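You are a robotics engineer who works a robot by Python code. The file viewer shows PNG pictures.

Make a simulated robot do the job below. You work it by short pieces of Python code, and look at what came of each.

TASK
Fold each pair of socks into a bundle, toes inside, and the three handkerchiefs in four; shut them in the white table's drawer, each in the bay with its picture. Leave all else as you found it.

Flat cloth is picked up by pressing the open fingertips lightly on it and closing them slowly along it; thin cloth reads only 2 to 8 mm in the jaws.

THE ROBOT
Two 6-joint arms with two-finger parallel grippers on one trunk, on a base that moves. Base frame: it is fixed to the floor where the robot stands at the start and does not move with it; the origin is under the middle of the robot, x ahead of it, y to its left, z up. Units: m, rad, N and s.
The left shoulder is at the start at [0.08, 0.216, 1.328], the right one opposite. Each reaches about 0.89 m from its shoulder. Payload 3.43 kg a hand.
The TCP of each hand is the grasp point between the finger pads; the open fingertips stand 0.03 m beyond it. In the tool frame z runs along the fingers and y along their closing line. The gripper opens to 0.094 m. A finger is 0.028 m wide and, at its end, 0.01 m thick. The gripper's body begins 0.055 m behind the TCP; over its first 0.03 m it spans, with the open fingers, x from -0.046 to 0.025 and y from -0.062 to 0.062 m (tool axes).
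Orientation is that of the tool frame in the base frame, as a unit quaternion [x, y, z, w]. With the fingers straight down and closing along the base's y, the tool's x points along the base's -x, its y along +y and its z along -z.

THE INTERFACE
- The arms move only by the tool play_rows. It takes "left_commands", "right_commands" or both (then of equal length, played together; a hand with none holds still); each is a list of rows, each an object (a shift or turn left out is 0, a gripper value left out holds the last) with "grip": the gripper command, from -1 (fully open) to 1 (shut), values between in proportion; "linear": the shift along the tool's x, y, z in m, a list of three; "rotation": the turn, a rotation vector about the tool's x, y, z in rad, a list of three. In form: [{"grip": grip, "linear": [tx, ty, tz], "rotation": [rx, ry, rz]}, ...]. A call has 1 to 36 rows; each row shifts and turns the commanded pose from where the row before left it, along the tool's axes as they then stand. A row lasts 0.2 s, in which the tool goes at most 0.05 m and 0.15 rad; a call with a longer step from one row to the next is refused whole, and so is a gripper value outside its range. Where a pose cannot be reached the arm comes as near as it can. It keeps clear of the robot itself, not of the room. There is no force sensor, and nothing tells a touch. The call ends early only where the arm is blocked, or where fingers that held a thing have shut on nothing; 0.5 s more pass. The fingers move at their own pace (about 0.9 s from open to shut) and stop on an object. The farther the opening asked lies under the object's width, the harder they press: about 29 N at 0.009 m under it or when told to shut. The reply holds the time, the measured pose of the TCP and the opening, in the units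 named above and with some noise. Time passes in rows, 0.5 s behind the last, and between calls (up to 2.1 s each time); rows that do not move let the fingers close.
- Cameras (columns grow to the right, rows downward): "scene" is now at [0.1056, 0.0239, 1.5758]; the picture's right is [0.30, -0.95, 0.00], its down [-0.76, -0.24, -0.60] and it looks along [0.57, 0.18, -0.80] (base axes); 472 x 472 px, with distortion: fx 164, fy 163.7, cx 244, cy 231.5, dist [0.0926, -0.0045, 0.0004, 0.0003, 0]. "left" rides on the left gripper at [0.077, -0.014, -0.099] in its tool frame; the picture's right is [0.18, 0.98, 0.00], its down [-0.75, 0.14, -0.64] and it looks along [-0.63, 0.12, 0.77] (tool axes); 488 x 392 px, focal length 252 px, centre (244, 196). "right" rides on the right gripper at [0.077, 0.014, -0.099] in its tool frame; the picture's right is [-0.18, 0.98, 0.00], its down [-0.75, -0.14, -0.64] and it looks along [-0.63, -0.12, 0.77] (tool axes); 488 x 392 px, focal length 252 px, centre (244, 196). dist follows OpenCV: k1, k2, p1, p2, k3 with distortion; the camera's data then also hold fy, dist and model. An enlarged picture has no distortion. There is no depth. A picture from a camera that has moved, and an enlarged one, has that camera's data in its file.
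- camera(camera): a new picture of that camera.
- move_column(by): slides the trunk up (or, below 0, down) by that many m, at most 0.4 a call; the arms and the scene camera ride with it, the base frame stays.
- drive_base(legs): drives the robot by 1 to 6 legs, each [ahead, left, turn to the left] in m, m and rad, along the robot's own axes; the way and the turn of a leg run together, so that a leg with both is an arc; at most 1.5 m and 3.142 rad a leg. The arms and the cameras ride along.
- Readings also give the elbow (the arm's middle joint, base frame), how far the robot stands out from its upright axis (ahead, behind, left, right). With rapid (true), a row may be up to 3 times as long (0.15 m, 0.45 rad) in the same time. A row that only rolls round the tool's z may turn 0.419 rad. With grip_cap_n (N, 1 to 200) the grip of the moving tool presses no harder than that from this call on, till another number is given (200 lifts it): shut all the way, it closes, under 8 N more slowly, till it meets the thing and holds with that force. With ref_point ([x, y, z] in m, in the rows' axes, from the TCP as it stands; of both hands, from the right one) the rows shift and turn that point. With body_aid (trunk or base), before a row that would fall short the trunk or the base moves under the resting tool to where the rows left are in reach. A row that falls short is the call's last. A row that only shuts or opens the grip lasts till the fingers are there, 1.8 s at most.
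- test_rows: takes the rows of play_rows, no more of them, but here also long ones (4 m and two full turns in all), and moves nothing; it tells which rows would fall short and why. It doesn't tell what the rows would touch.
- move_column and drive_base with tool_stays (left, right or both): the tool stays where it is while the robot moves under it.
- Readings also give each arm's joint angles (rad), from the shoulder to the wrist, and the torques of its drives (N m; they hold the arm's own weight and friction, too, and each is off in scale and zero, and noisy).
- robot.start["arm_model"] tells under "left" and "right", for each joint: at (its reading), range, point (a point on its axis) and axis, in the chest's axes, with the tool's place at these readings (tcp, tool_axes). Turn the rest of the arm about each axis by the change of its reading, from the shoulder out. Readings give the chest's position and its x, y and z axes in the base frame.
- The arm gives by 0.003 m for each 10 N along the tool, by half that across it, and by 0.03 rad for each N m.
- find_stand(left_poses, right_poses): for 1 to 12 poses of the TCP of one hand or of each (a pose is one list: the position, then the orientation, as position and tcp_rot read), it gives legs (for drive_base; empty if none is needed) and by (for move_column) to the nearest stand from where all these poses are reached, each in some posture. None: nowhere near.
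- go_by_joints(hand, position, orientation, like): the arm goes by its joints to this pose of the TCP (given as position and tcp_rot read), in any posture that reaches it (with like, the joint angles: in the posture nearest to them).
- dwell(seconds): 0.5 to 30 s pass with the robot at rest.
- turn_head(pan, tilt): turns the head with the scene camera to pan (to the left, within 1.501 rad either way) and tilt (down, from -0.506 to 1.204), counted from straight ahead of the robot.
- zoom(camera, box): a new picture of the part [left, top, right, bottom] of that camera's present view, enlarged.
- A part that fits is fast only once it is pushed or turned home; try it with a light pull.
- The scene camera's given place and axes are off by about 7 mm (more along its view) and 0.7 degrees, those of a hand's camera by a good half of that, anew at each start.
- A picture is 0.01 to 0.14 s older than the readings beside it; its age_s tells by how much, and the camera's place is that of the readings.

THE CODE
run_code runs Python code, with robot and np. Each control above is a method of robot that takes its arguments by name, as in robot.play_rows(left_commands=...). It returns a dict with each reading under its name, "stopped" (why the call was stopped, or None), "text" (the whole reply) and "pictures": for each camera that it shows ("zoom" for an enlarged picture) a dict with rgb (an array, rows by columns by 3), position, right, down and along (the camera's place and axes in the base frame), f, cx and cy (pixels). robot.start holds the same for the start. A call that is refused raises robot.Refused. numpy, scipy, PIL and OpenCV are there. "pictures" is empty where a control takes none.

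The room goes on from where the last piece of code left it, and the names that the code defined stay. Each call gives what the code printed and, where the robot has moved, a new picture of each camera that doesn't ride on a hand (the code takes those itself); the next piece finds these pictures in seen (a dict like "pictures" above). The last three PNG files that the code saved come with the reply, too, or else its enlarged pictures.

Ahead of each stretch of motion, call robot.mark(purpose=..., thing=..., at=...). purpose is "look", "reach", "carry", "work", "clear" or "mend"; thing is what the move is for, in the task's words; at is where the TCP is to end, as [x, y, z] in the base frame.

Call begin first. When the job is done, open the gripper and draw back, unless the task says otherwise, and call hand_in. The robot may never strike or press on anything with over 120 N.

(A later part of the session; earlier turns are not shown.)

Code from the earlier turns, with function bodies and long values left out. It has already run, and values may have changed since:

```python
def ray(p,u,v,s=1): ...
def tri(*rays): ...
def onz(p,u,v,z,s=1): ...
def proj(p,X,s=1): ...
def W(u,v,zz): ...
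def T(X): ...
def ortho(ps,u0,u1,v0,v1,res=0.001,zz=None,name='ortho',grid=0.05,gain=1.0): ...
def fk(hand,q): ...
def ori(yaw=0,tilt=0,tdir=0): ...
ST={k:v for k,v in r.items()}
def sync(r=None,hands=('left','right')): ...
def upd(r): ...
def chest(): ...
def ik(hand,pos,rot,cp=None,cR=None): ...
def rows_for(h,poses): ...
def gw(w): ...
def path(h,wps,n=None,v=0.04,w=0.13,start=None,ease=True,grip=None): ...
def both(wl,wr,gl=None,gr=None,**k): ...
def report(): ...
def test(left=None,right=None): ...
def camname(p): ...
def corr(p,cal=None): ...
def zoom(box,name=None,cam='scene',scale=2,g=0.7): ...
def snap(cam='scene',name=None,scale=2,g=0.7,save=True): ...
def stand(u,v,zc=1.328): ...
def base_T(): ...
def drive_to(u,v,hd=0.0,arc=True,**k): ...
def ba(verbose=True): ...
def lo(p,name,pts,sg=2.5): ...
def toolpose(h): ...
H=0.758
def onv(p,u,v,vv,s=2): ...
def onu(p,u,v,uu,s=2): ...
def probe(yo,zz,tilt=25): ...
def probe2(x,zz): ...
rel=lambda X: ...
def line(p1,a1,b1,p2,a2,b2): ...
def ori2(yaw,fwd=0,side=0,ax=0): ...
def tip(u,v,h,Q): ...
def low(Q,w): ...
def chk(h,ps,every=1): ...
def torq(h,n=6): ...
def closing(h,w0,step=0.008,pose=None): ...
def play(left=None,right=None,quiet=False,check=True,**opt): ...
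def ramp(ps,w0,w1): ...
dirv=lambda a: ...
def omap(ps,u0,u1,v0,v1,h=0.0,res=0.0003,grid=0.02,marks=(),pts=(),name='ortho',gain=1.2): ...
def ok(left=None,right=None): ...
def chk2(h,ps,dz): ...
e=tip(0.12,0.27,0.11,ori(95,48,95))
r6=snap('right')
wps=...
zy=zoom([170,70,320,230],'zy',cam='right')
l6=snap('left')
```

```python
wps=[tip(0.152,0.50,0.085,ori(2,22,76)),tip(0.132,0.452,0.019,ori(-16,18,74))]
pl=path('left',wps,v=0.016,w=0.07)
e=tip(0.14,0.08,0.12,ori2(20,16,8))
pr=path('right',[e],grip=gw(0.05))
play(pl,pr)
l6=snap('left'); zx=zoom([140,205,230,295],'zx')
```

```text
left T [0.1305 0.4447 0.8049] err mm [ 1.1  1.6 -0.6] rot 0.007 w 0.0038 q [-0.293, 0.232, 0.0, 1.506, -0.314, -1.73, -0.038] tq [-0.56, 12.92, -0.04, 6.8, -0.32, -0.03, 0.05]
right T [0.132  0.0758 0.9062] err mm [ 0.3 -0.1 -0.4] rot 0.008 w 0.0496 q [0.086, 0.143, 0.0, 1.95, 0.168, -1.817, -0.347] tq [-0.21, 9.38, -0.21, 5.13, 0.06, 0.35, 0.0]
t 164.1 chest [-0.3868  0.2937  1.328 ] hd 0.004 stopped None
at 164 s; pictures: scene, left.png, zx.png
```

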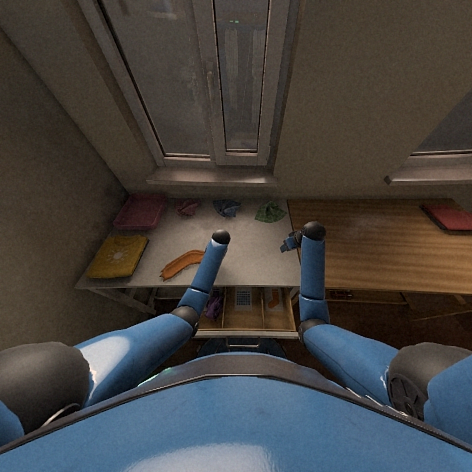

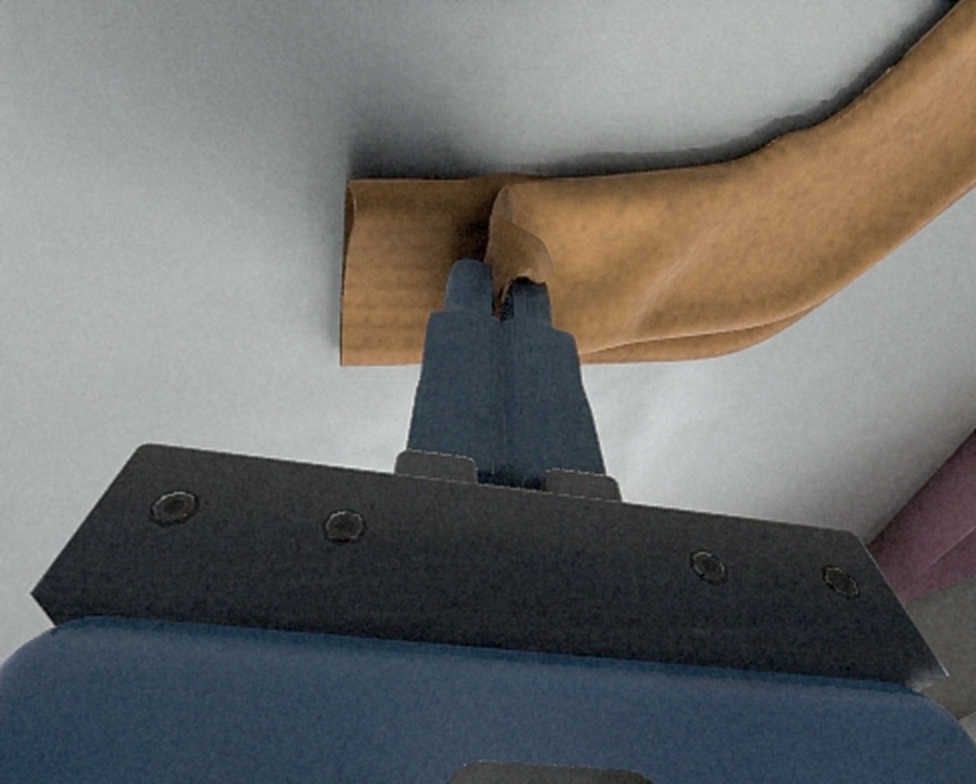

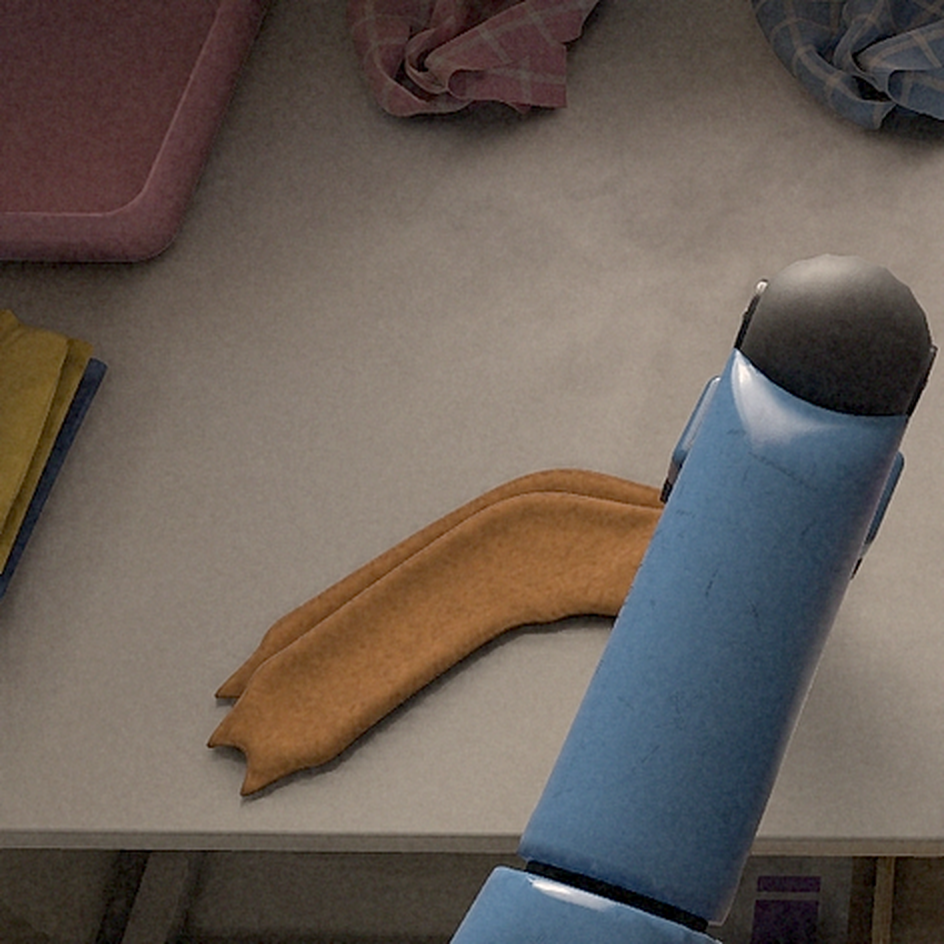

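```python
m=omap([zx],0.0,0.24,0.46,0.76,h=0.010,res=0.0003,name='o1')
a=tip(0.130,0.446,0.016,ori(-16,14,74))
pl=path('left',[a])+[[a[0],a[1],gw(0.04)]]
Qg=ori(-52,35,-52); e=tip(0.055,0.672,0.06,Qg)
p2=path('left',[tip(0.121,0.414,0.024,ori(-16,10,74)),tip(0.12,0.41,0.06,ori(-20,6,60)),tip(0.10,0.54,0.085,ori(-38,18,-38)),e],start=a,v=0.03); p2[4][2]=gw(0.084)
robot.mark(purpose='reach',thing="orange socks' toes",at=list(e[0]))
play(pl+p2)
l6=snap('left'); zx=zoom([140,205,230,295],'zx')
```

```text
left T [0.0455 0.6871 0.8418] err mm [ 1.1  1.6 -0.8] rot 0.004 w 0.0836 q [0.761, 0.099, 0.0, 1.71, 0.63, -1.824, -1.513] tq [-0.26, 10.34, -0.12, 6.07, 0.65, 0.08, 0.03]
right T [0.132  0.076  0.9061] err mm [ 0.2 -0.  -0.5] rot 0.008 w 0.0496 q [0.086, 0.143, 0.0, 1.95, 0.168, -1.817, -0.349] tq [-0.28, 8.96, -0.19, 5.42, 0.09, 0.45, 0.0]
t 168.5 chest [-0.3869  0.2935  1.328 ] hd 0.004 stopped None
at 168 s; pictures: scene, o1.png, left.png, zx.png
```

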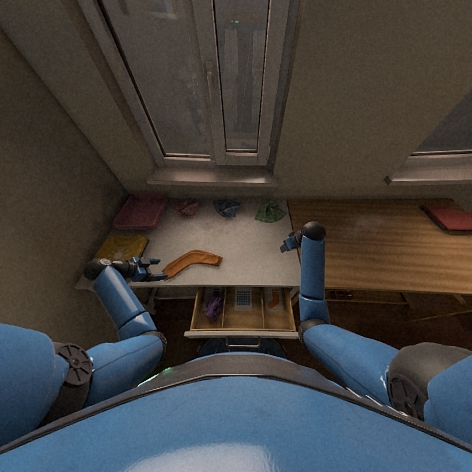

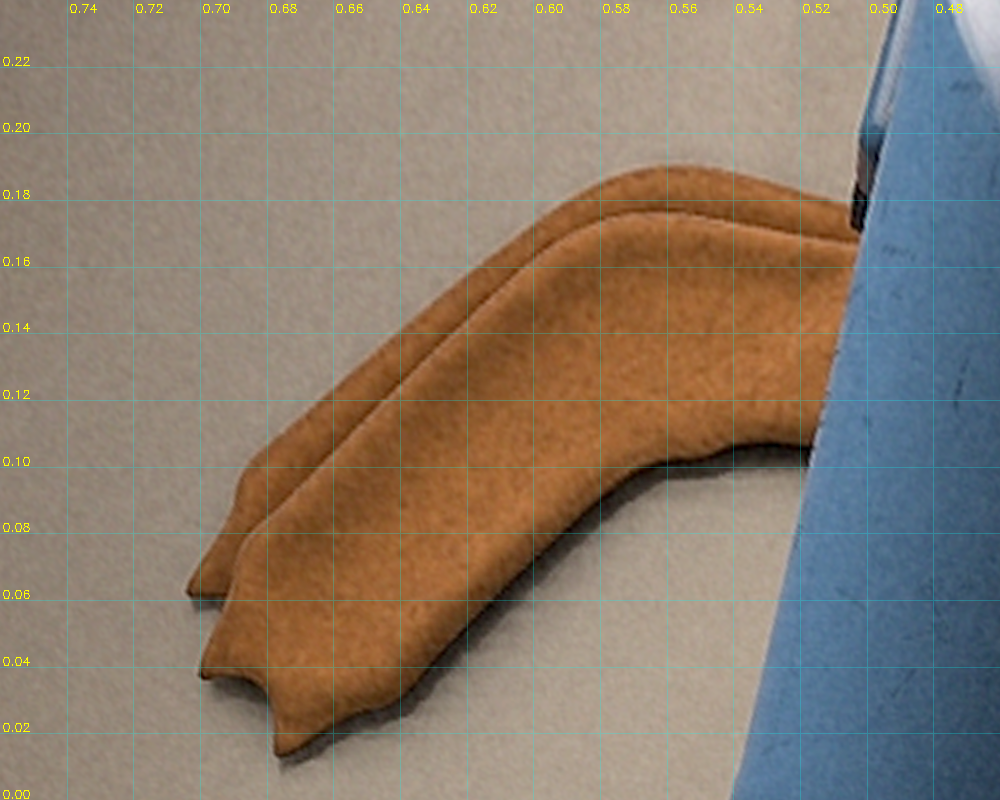

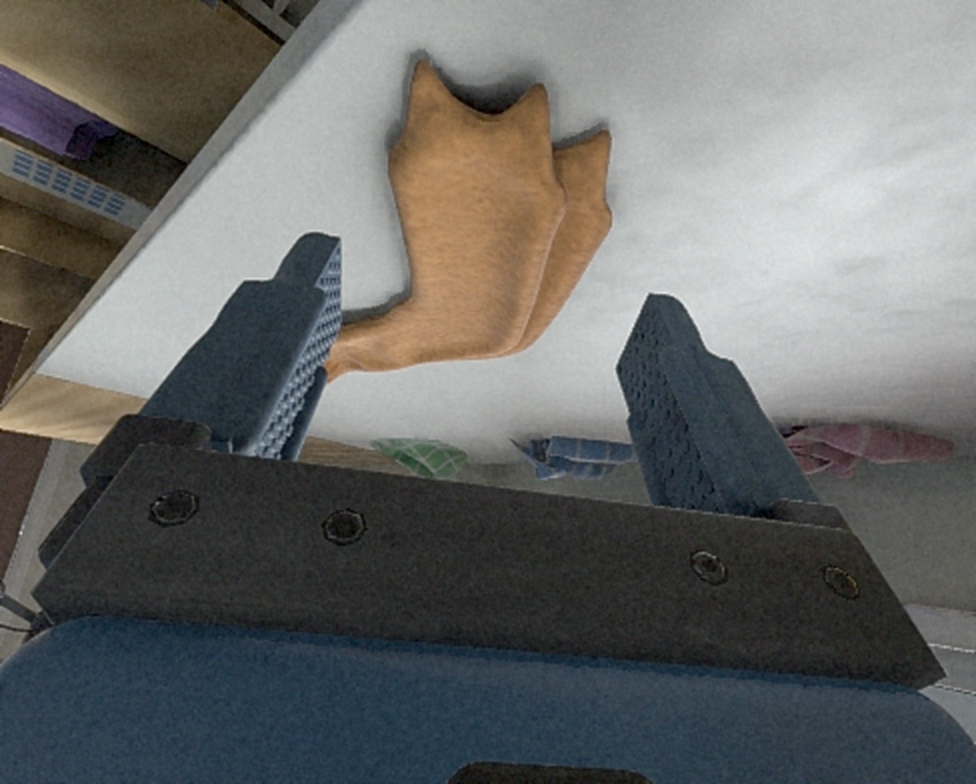

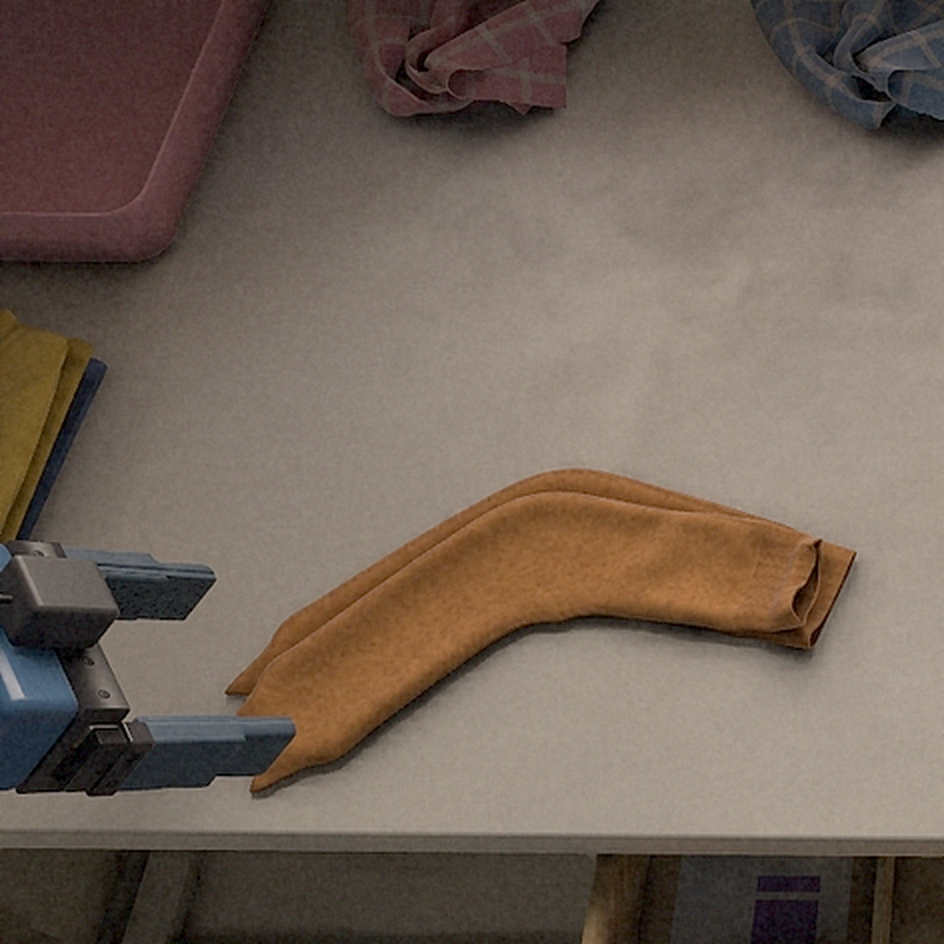

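```python
Qg=ori(-50,35,-50); g=tip(0.0615,0.656,0.0015+low(Qg,0.09),Qg)
m=omap([zx],0.0,0.24,0.38,0.74,h=0.010,res=0.00035,marks=[(g,0.092)],pts=[(0.0935,0.616),(0.114,0.583),(0.134,0.549),(0.14,0.525)])
```

```text
at 168 s; pictures: ortho.png
```

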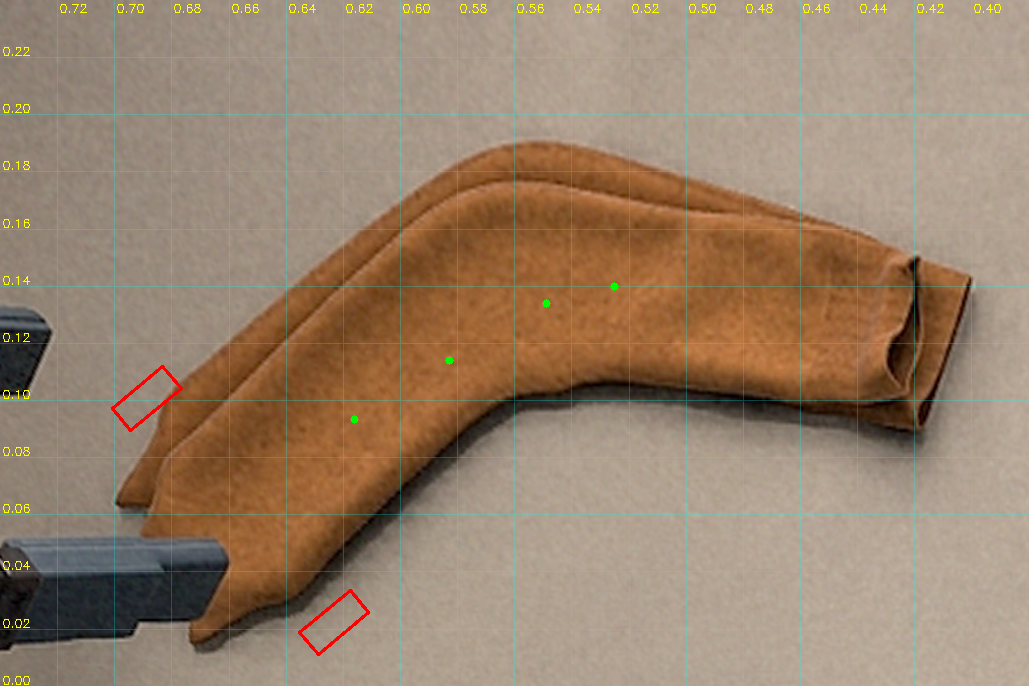

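```python
g=tip(0.0638,0.658,0.0015+low(Qg,0.09),Qg)
pl=path('left',[tip(0.062,0.661,0.035,Qg),g],v=0.016,grip=-1)+[[g[0],g[1],1.0]]
play(pl)
l6=snap('left','left0')
if ST['left_width']>0.003:
    wps=[tip(0.072,0.647,0.043,ori(-51,12,-51)),tip(0.092,0.622,0.06,ori(-55,15,125)),tip(0.11,0.596,0.05,ori(-59,38,121)),tip(0.119,0.583,0.033,ori(-60,50,120))]
    robot.mark(purpose='work',thing="orange socks' toes",at=list(wps[-1][0]))
    play(path('left',wps,v=0.02,w=0.11))
    zx=zoom([155,225,225,295],'zx'); l6=snap('left')
```

```text
left T [0.0537 0.6735 0.7925] err mm [1.  2.3 0.4] rot 0.002 w 0.0066 q [0.721, 0.072, 0.0, 1.588, 0.611, -1.658, -1.541] tq [-1.24, 6.89, -0.11, 5.01, 0.39, -0.28, 0.04]
right T [0.1317 0.0762 0.9063] err mm [-0.   0.2 -0.3] rot 0.007 w 0.0496 q [0.086, 0.143, 0.0, 1.95, 0.168, -1.817, -0.349] tq [-0.17, 9.4, -0.08, 5.42, 0.15, 0.44, 0.05]
t 171.2 chest [-0.3873  0.2938  1.328 ] hd 0.004 stopped None
left T [0.1318 0.5642 0.8091] err mm [ 1.3  1.1 -1.2] rot 0.005 w 0.0064 q [-0.161, 0.548, 0.0, 0.827, -0.691, -1.93, -0.955] tq [-0.62, 16.91, -0.09, 5.62, -0.61, -0.45, -0.03]
right T [0.1321 0.076  0.9061] err mm [ 0.4  0.  -0.5] rot 0.007 w 0.0496 q [0.086, 0.143, 0.0, 1.95, 0.168, -1.817, -0.349] tq [-0.08, 9.0, -0.11, 4.98, 0.2, 0.44, 0.02]
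t 174.6 chest [-0.3868  0.2936  1.328 ] hd 0.004 stopped None
at 175 s; pictures: scene, left0.png, zx.png, left.png
```

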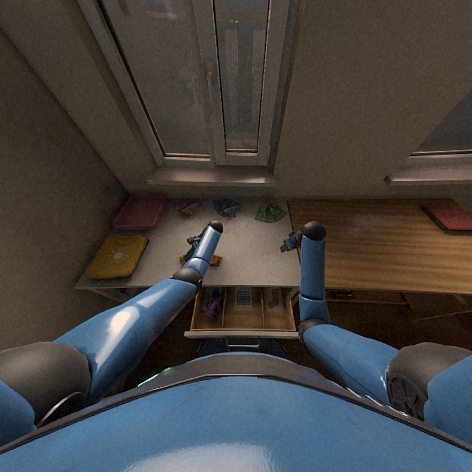

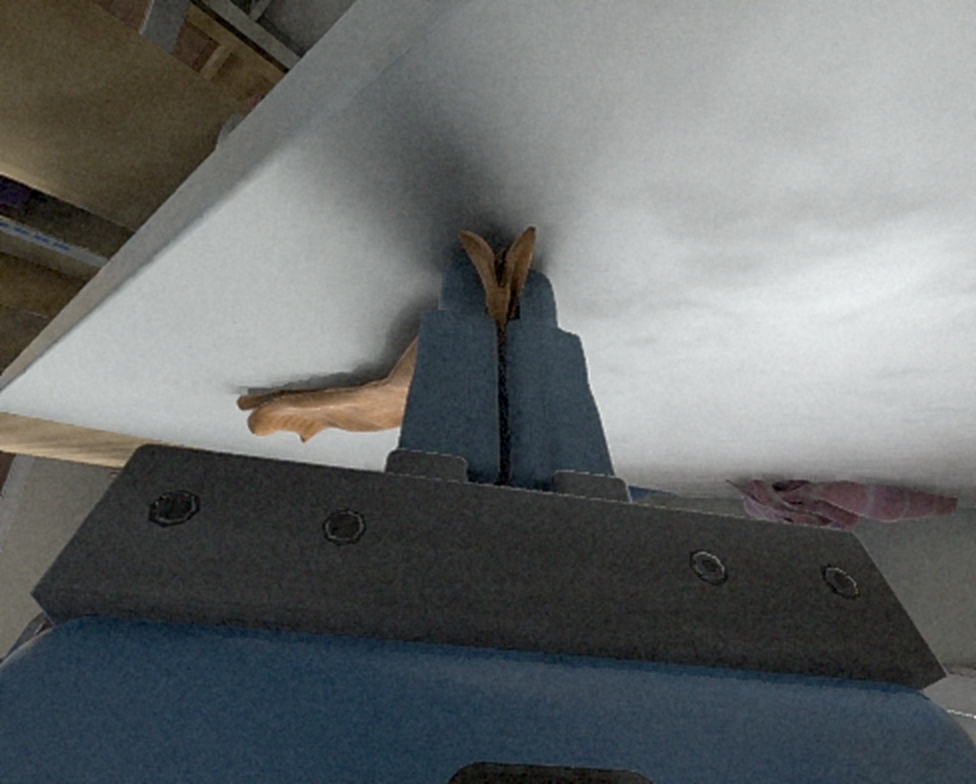

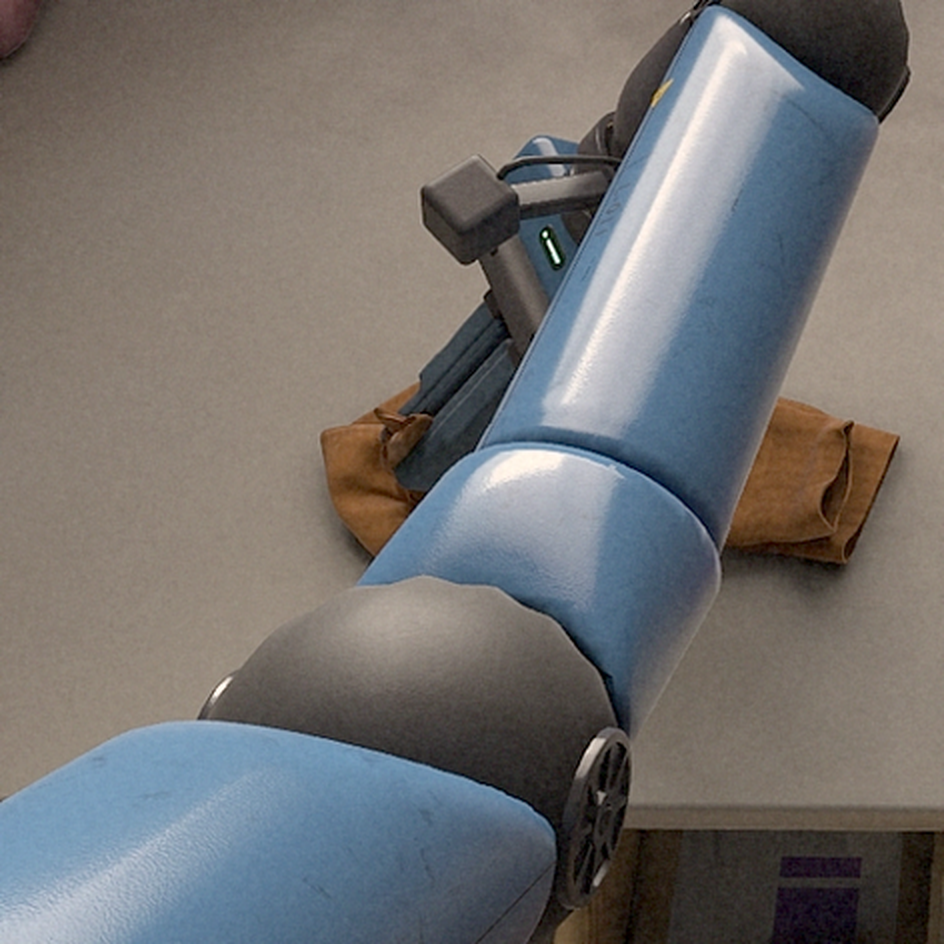

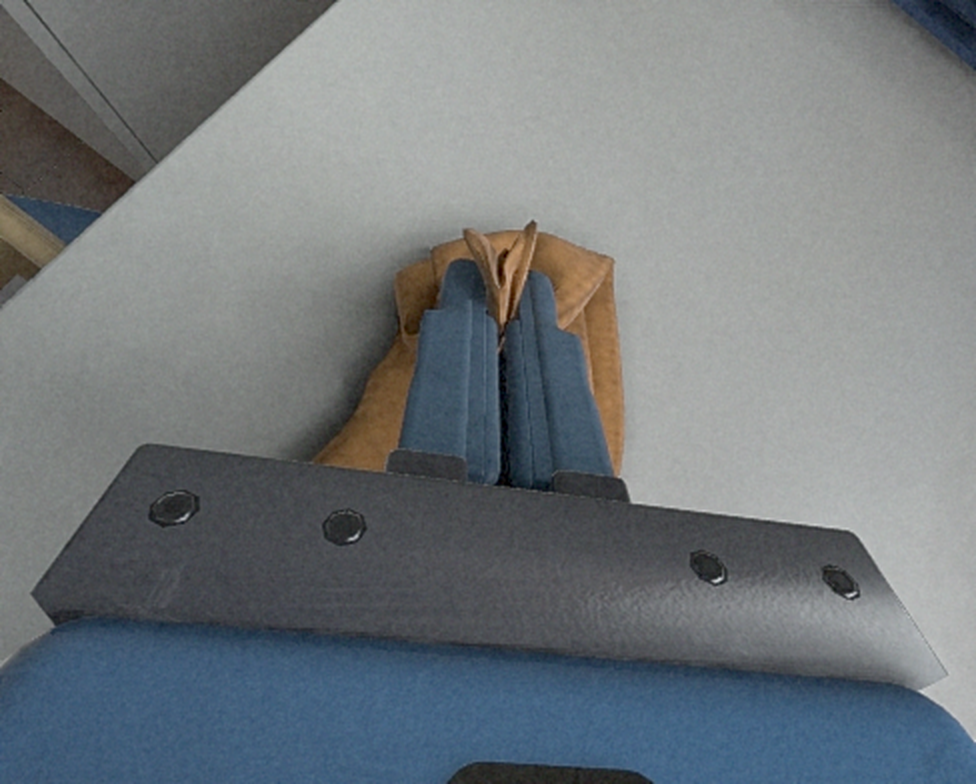

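```python
a=tip(0.122,0.578,0.029,ori(-60,51,120))
pl=path('left',[a])+[[a[0],a[1],gw(0.04)]]
e=tip(0.118,0.41,0.07,ori(-104,35,76))
pl+=path('left',[tip(0.135,0.555,0.042,ori(-62,49,118)),tip(0.135,0.49,0.075,ori(-82,41,98)),e],start=a,v=0.025,grip=gw(0.08))
robot.mark(purpose='clear',thing="orange socks' toes",at=list(e[0]))
play(pl)
zx=zoom([160,230,225,295],'zx'); l6=snap('left')
m=omap([zx],0.02,0.24,0.38,0.68,h=0.018,res=0.0003)
```

```text
left T [0.1147 0.3948 0.8523] err mm [ 0.8  1.5 -0.3] rot 0.005 w 0.0804 q [-0.529, 0.284, 0.0, 1.497, -0.618, -1.902, -1.463] tq [-0.93, 13.6, -0.09, 6.08, -0.69, -0.16, 0.1]
right T [0.1321 0.0761 0.9061] err mm [ 0.4  0.1 -0.5] rot 0.007 w 0.0496 q [0.086, 0.143, 0.0, 1.95, 0.168, -1.817, -0.349] tq [-0.23, 9.01, 0.09, 5.11, 0.14, 0.36, 0.01]
t 182.2 chest [-0.3868  0.2938  1.328 ] hd 0.004 stopped None
at 182 s; pictures: scene, zx.png, left.png, ortho.png
```

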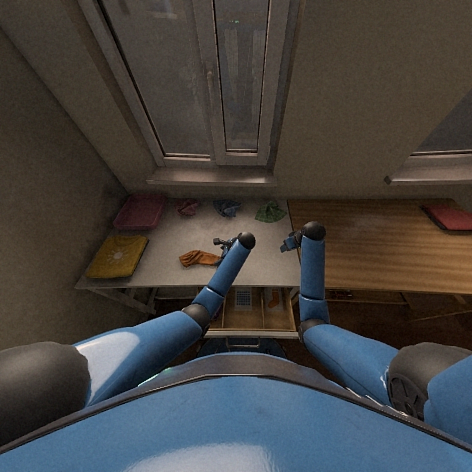

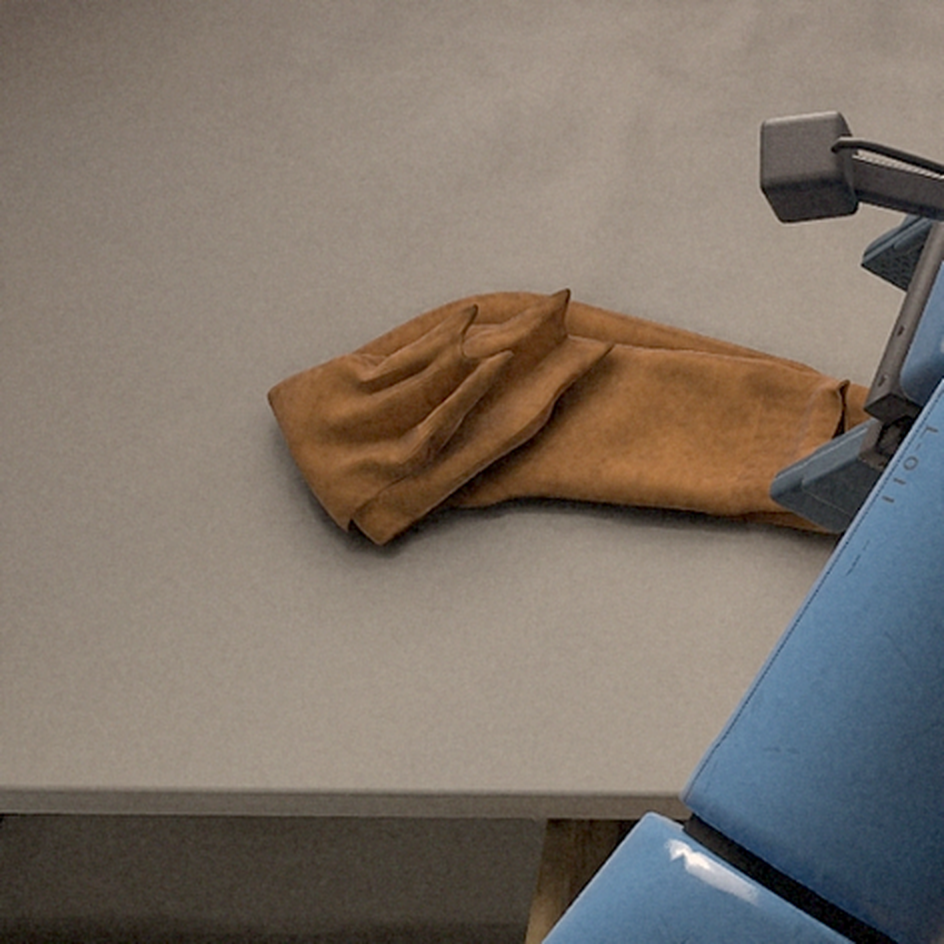

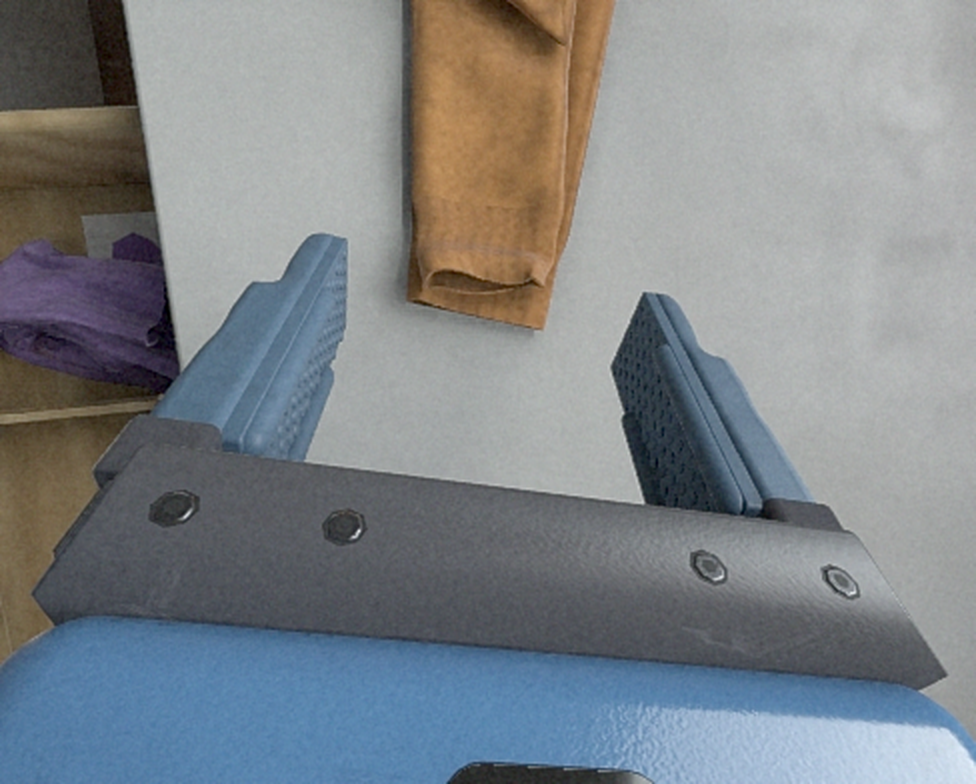

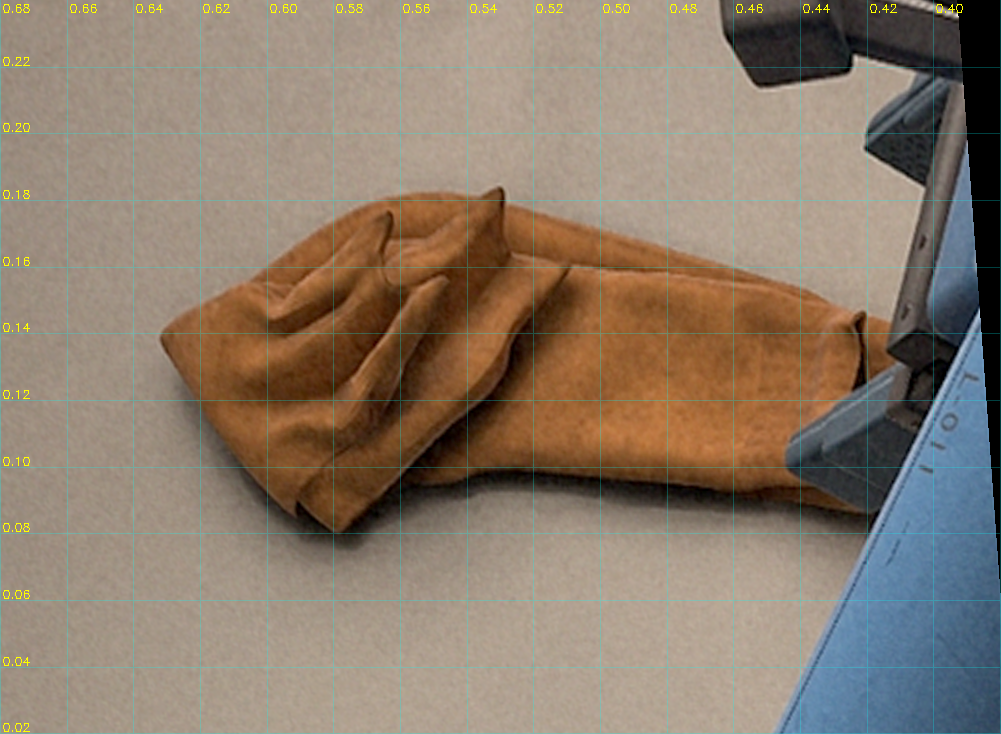

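```python
Qg=ori(-102,35,78); g=tip(0.1205,0.438,0.0015+low(Qg,0.08),Qg)
robot.mark(purpose='reach',thing="orange socks' cuffs",at=list(g[0]))
play(path('left',[tip(0.119,0.432,0.035,Qg),g],v=0.02)+[[g[0],g[1],1.0]])
if ST['left_width']>0.003:
    wps=[tip(0.126,0.452,0.05,ori(-102,15,78)),tip(0.139,0.497,0.08,ori(-102,12,-102)),tip(0.15,0.543,0.074,ori(-100,36,-100)),tip(0.154,0.568,0.05,ori(-98,50,-98))]
    robot.mark(purpose='work',thing="orange socks' cuffs",at=list(wps[-1][0]))
    play(path('left',wps,v=0.02,w=0.11))
    zx=zoom([165,235,215,285],'zx'); l6=snap('left')
    m=omap([zx],0.04,0.24,0.46,0.68,h=0.025,res=0.00025)
```

```text
left T [0.1174 0.4218 0.7925] err mm [0.5 0.6 0.4] rot 0.003 w 0.008 q [-0.471, 0.265, 0.0, 1.337, -0.595, -1.742, -1.377] tq [-0.2, 11.47, -0.06, 5.18, -0.59, -0.08, 0.04]
right T [0.1316 0.0759 0.9063] err mm [-0.1 -0.1 -0.3] rot 0.008 w 0.0496 q [0.086, 0.143, 0.0, 1.95, 0.168, -1.817, -0.349] tq [-0.14, 9.01, -0.24, 5.31, 0.15, 0.43, 0.06]
t 188.7 chest [-0.3874  0.2934  1.328 ] hd 0.004 stopped None
left T [0.1578 0.5926 0.8265] err mm [ 0.6  1.8 -0.8] rot 0.006 w 0.008 q [0.452, 0.607, 0.0, 0.778, 0.735, -1.883, -2.112] tq [-0.8, 18.84, -0.11, 6.03, 0.76, -0.51, 0.1]
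right T [0.132  0.0762 0.9061] err mm [ 0.3  0.2 -0.5] rot 0.007 w 0.0496 q [0.086, 0.143, 0.0, 1.95, 0.168, -1.817, -0.349] tq [-0.19, 9.23, 0.08, 5.02, 0.13, 0.44, 0.05]
t 192.2 chest [-0.3868  0.2937  1.328 ] hd 0.004 stopped None
at 192 s; pictures: scene, zx.png, left.png, ortho.png
```

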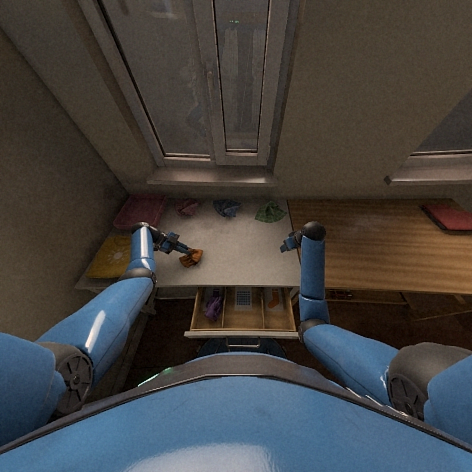

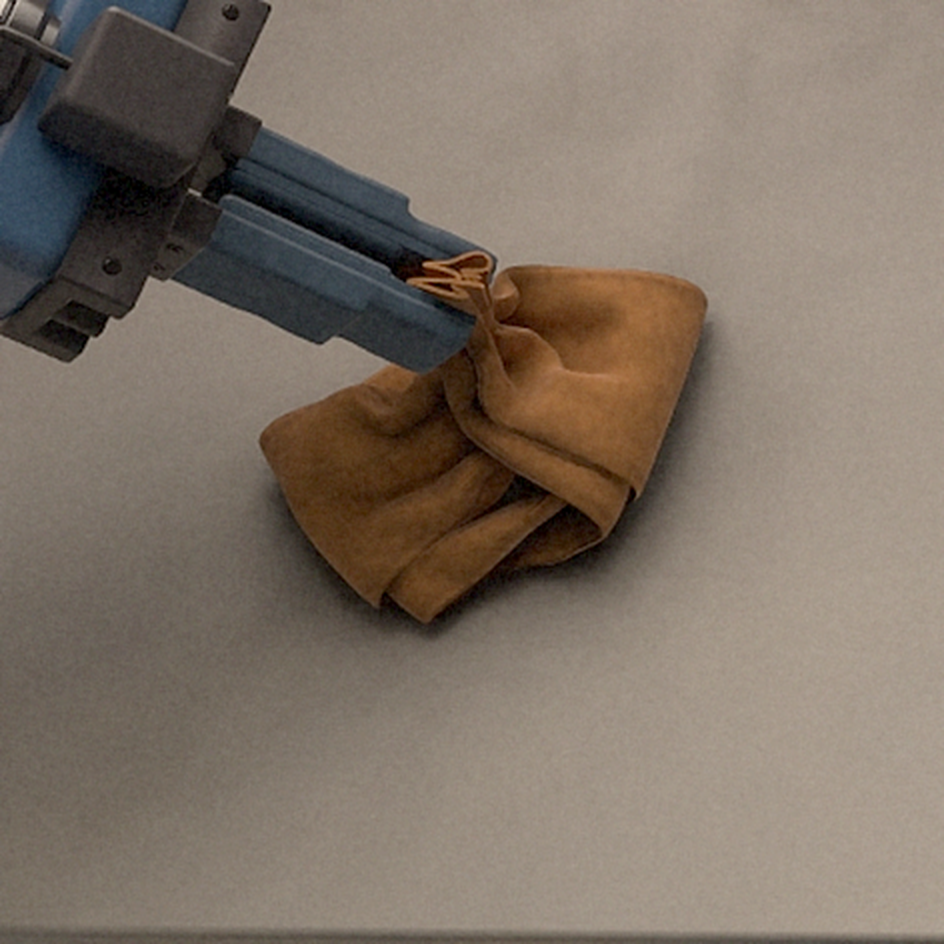

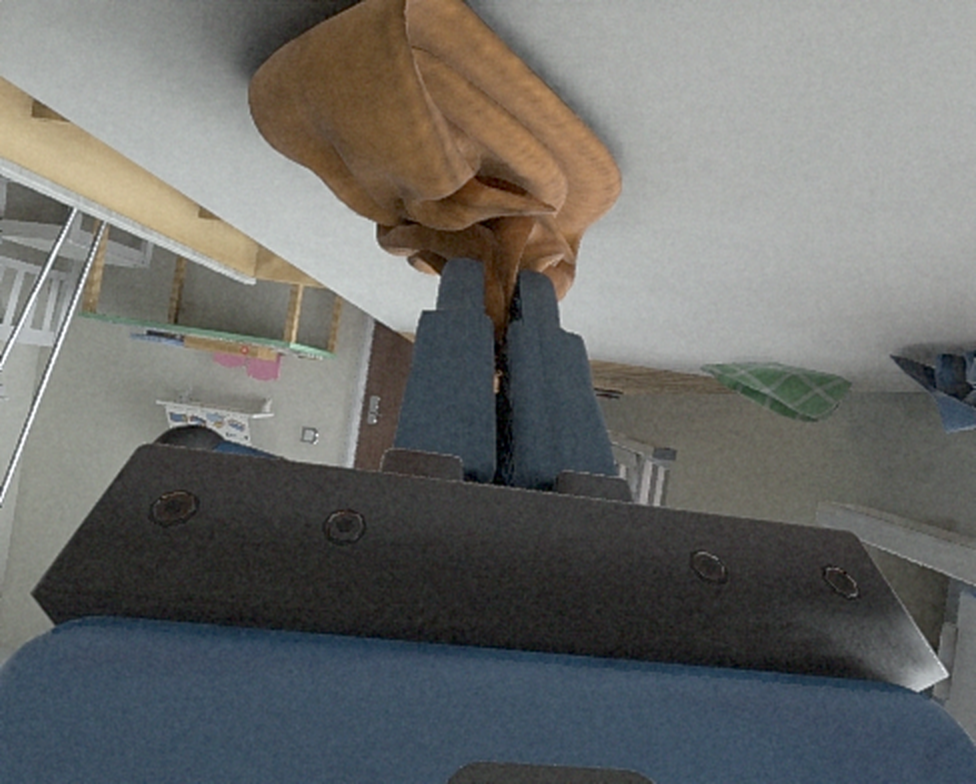

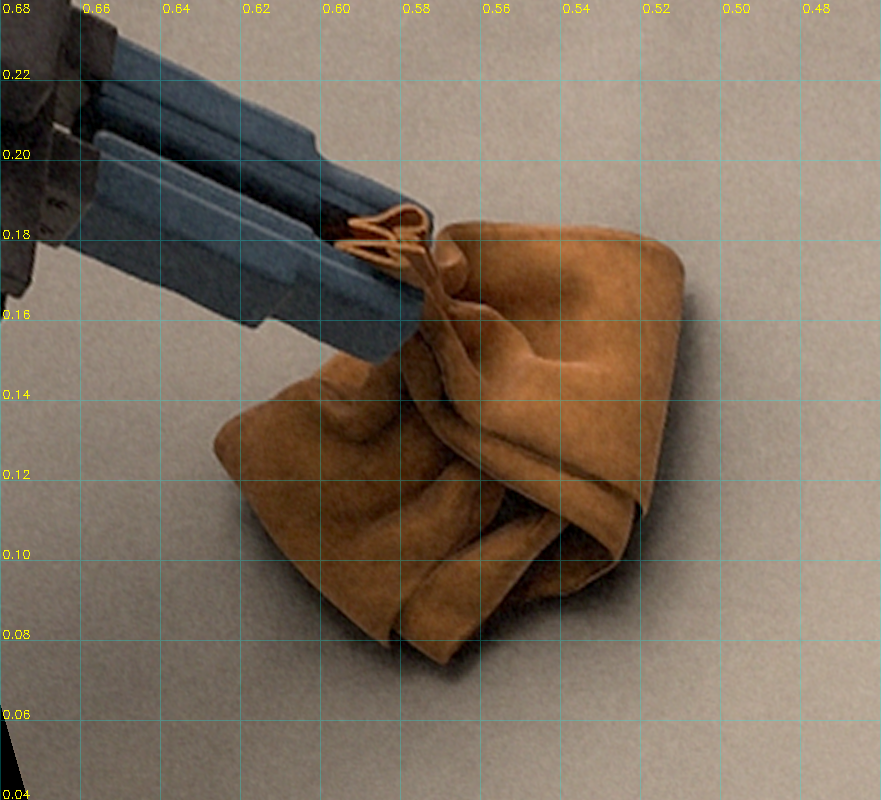

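```python
a=tip(0.148,0.575,0.041,ori(-92,50,-92))
e=tip(0.128,0.56,0.095,ori(-76,3,0))
pl=path('left',[a])+[[a[0],a[1],gw(0.04)]]+path('left',[tip(0.146,0.595,0.056,ori(-90,46,-90)),tip(0.136,0.582,0.088,ori(-82,20,-82)),e],start=a,v=0.025,grip=-1)
robot.mark(purpose='clear',thing="orange socks' cuffs",at=list(e[0]))
play(pl)
l6=snap('left'); zx=zoom([165,235,215,285],'zx')
m=omap([l6],0.03,0.23,0.46,0.68,h=0.02,res=0.00025)
```

```text
left T [0.1276 0.5622 0.8823] err mm [ 1.2  2.2 -0.7] rot 0.004 w 0.0938 q [0.119, 0.246, 0.0, 1.763, 0.007, -1.955, -1.447] tq [-0.36, 13.08, -0.08, 6.25, 0.03, 0.09, 0.01]
right T [0.132  0.076  0.9062] err mm [ 0.2 -0.  -0.4] rot 0.008 w 0.0496 q [0.086, 0.145, 0.0, 1.95, 0.168, -1.817, -0.349] tq [-0.26, 8.84, -0.23, 5.3, 0.21, 0.44, 0.02]
t 195.5 chest [-0.3869  0.2935  1.328 ] hd 0.004 stopped None
at 196 s; pictures: scene, left.png, zx.png, ortho.png
```

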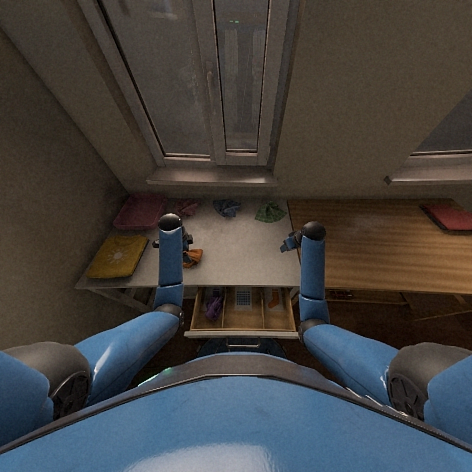

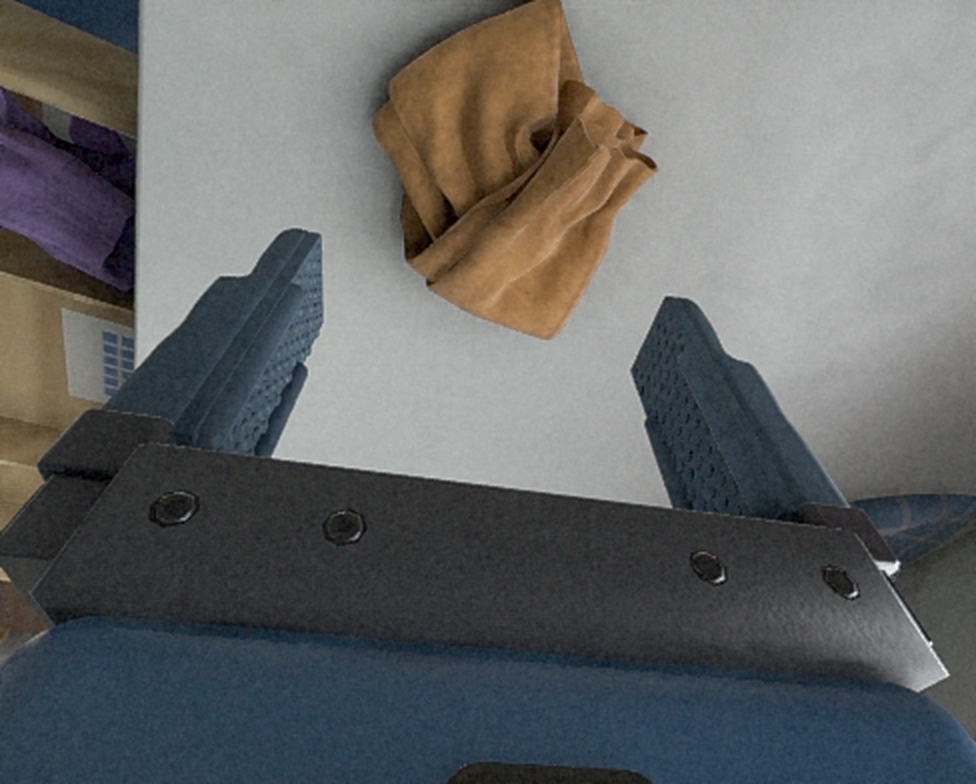

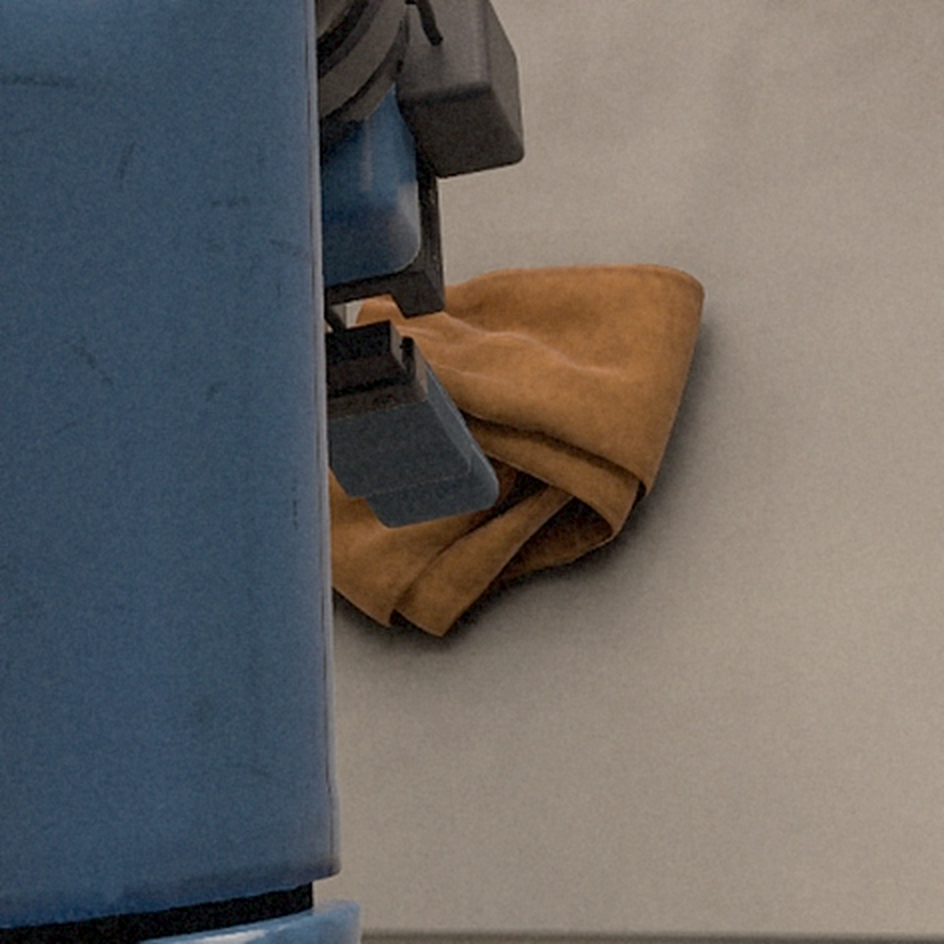

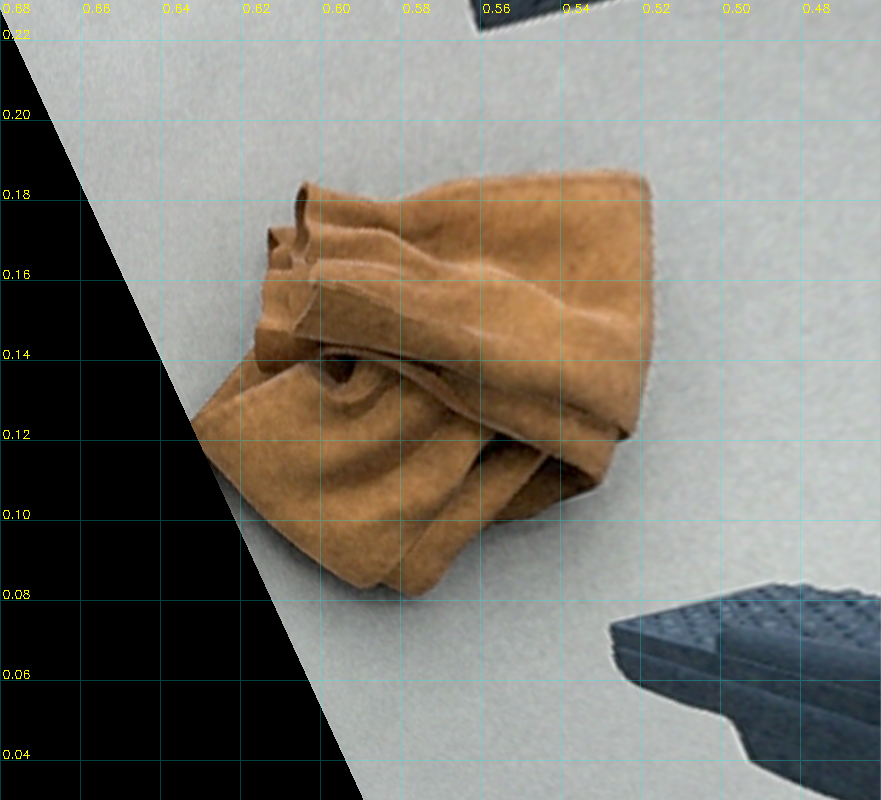

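```python
g=tip(0.1375,0.560,0.003,ori(-73))
m=omap([l6],0.03,0.23,0.46,0.68,h=0.02,res=0.00025,marks=[(g,0.094)],name='o1')
robot.mark(purpose='reach',thing="orange sock bundle",at=list(g[0]))
play(path('left',[tip(0.138,0.560,0.06,ori(-73)),g],v=0.025))
l6=snap('left','left0')
play([[g[0],g[1],gw(0.028)]])
l6=snap('left')
```

```text
left T [0.1386 0.5618 0.7912] err mm [1.1 1.8 0.2] rot 0.002 w 0.0938 q [0.112, 0.262, 0.0, 1.45, 0.0, -1.712, -1.389] tq [-0.77, 11.68, -0.06, 5.93, -0.08, -0.16, 0.03]
right T [0.1318 0.0759 0.9063] err mm [ 0.  -0.1 -0.3] rot 0.007 w 0.0496 q [0.086, 0.143, 0.0, 1.95, 0.168, -1.817, -0.349] tq [-0.01, 9.0, -0.38, 5.14, 0.12, 0.45, 0.04]
t 197.0 chest [-0.3873  0.2936  1.3281] hd 0.004 stopped None
left T [0.1385 0.562  0.7913] err mm [1.  2.  0.3] rot 0.003 w 0.0278 q [0.112, 0.262, 0.0, 1.452, 0.0, -1.712, -1.389] tq [-0.85, 11.43, -0.07, 5.41, -0.07, -0.12, 0.04]
right T [0.1318 0.076  0.9062] err mm [ 0.1  0.  -0.4] rot 0.007 w 0.0496 q [0.086, 0.143, 0.0, 1.95, 0.168, -1.817, -0.349] tq [-0.25, 8.91, 0.06, 4.98, 0.15, 0.41, -0.03]
t 198.9 chest [-0.3872  0.2936  1.328 ] hd 0.004 stopped None
at 199 s; pictures: scene, o1.png, left0.png, left.png
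```

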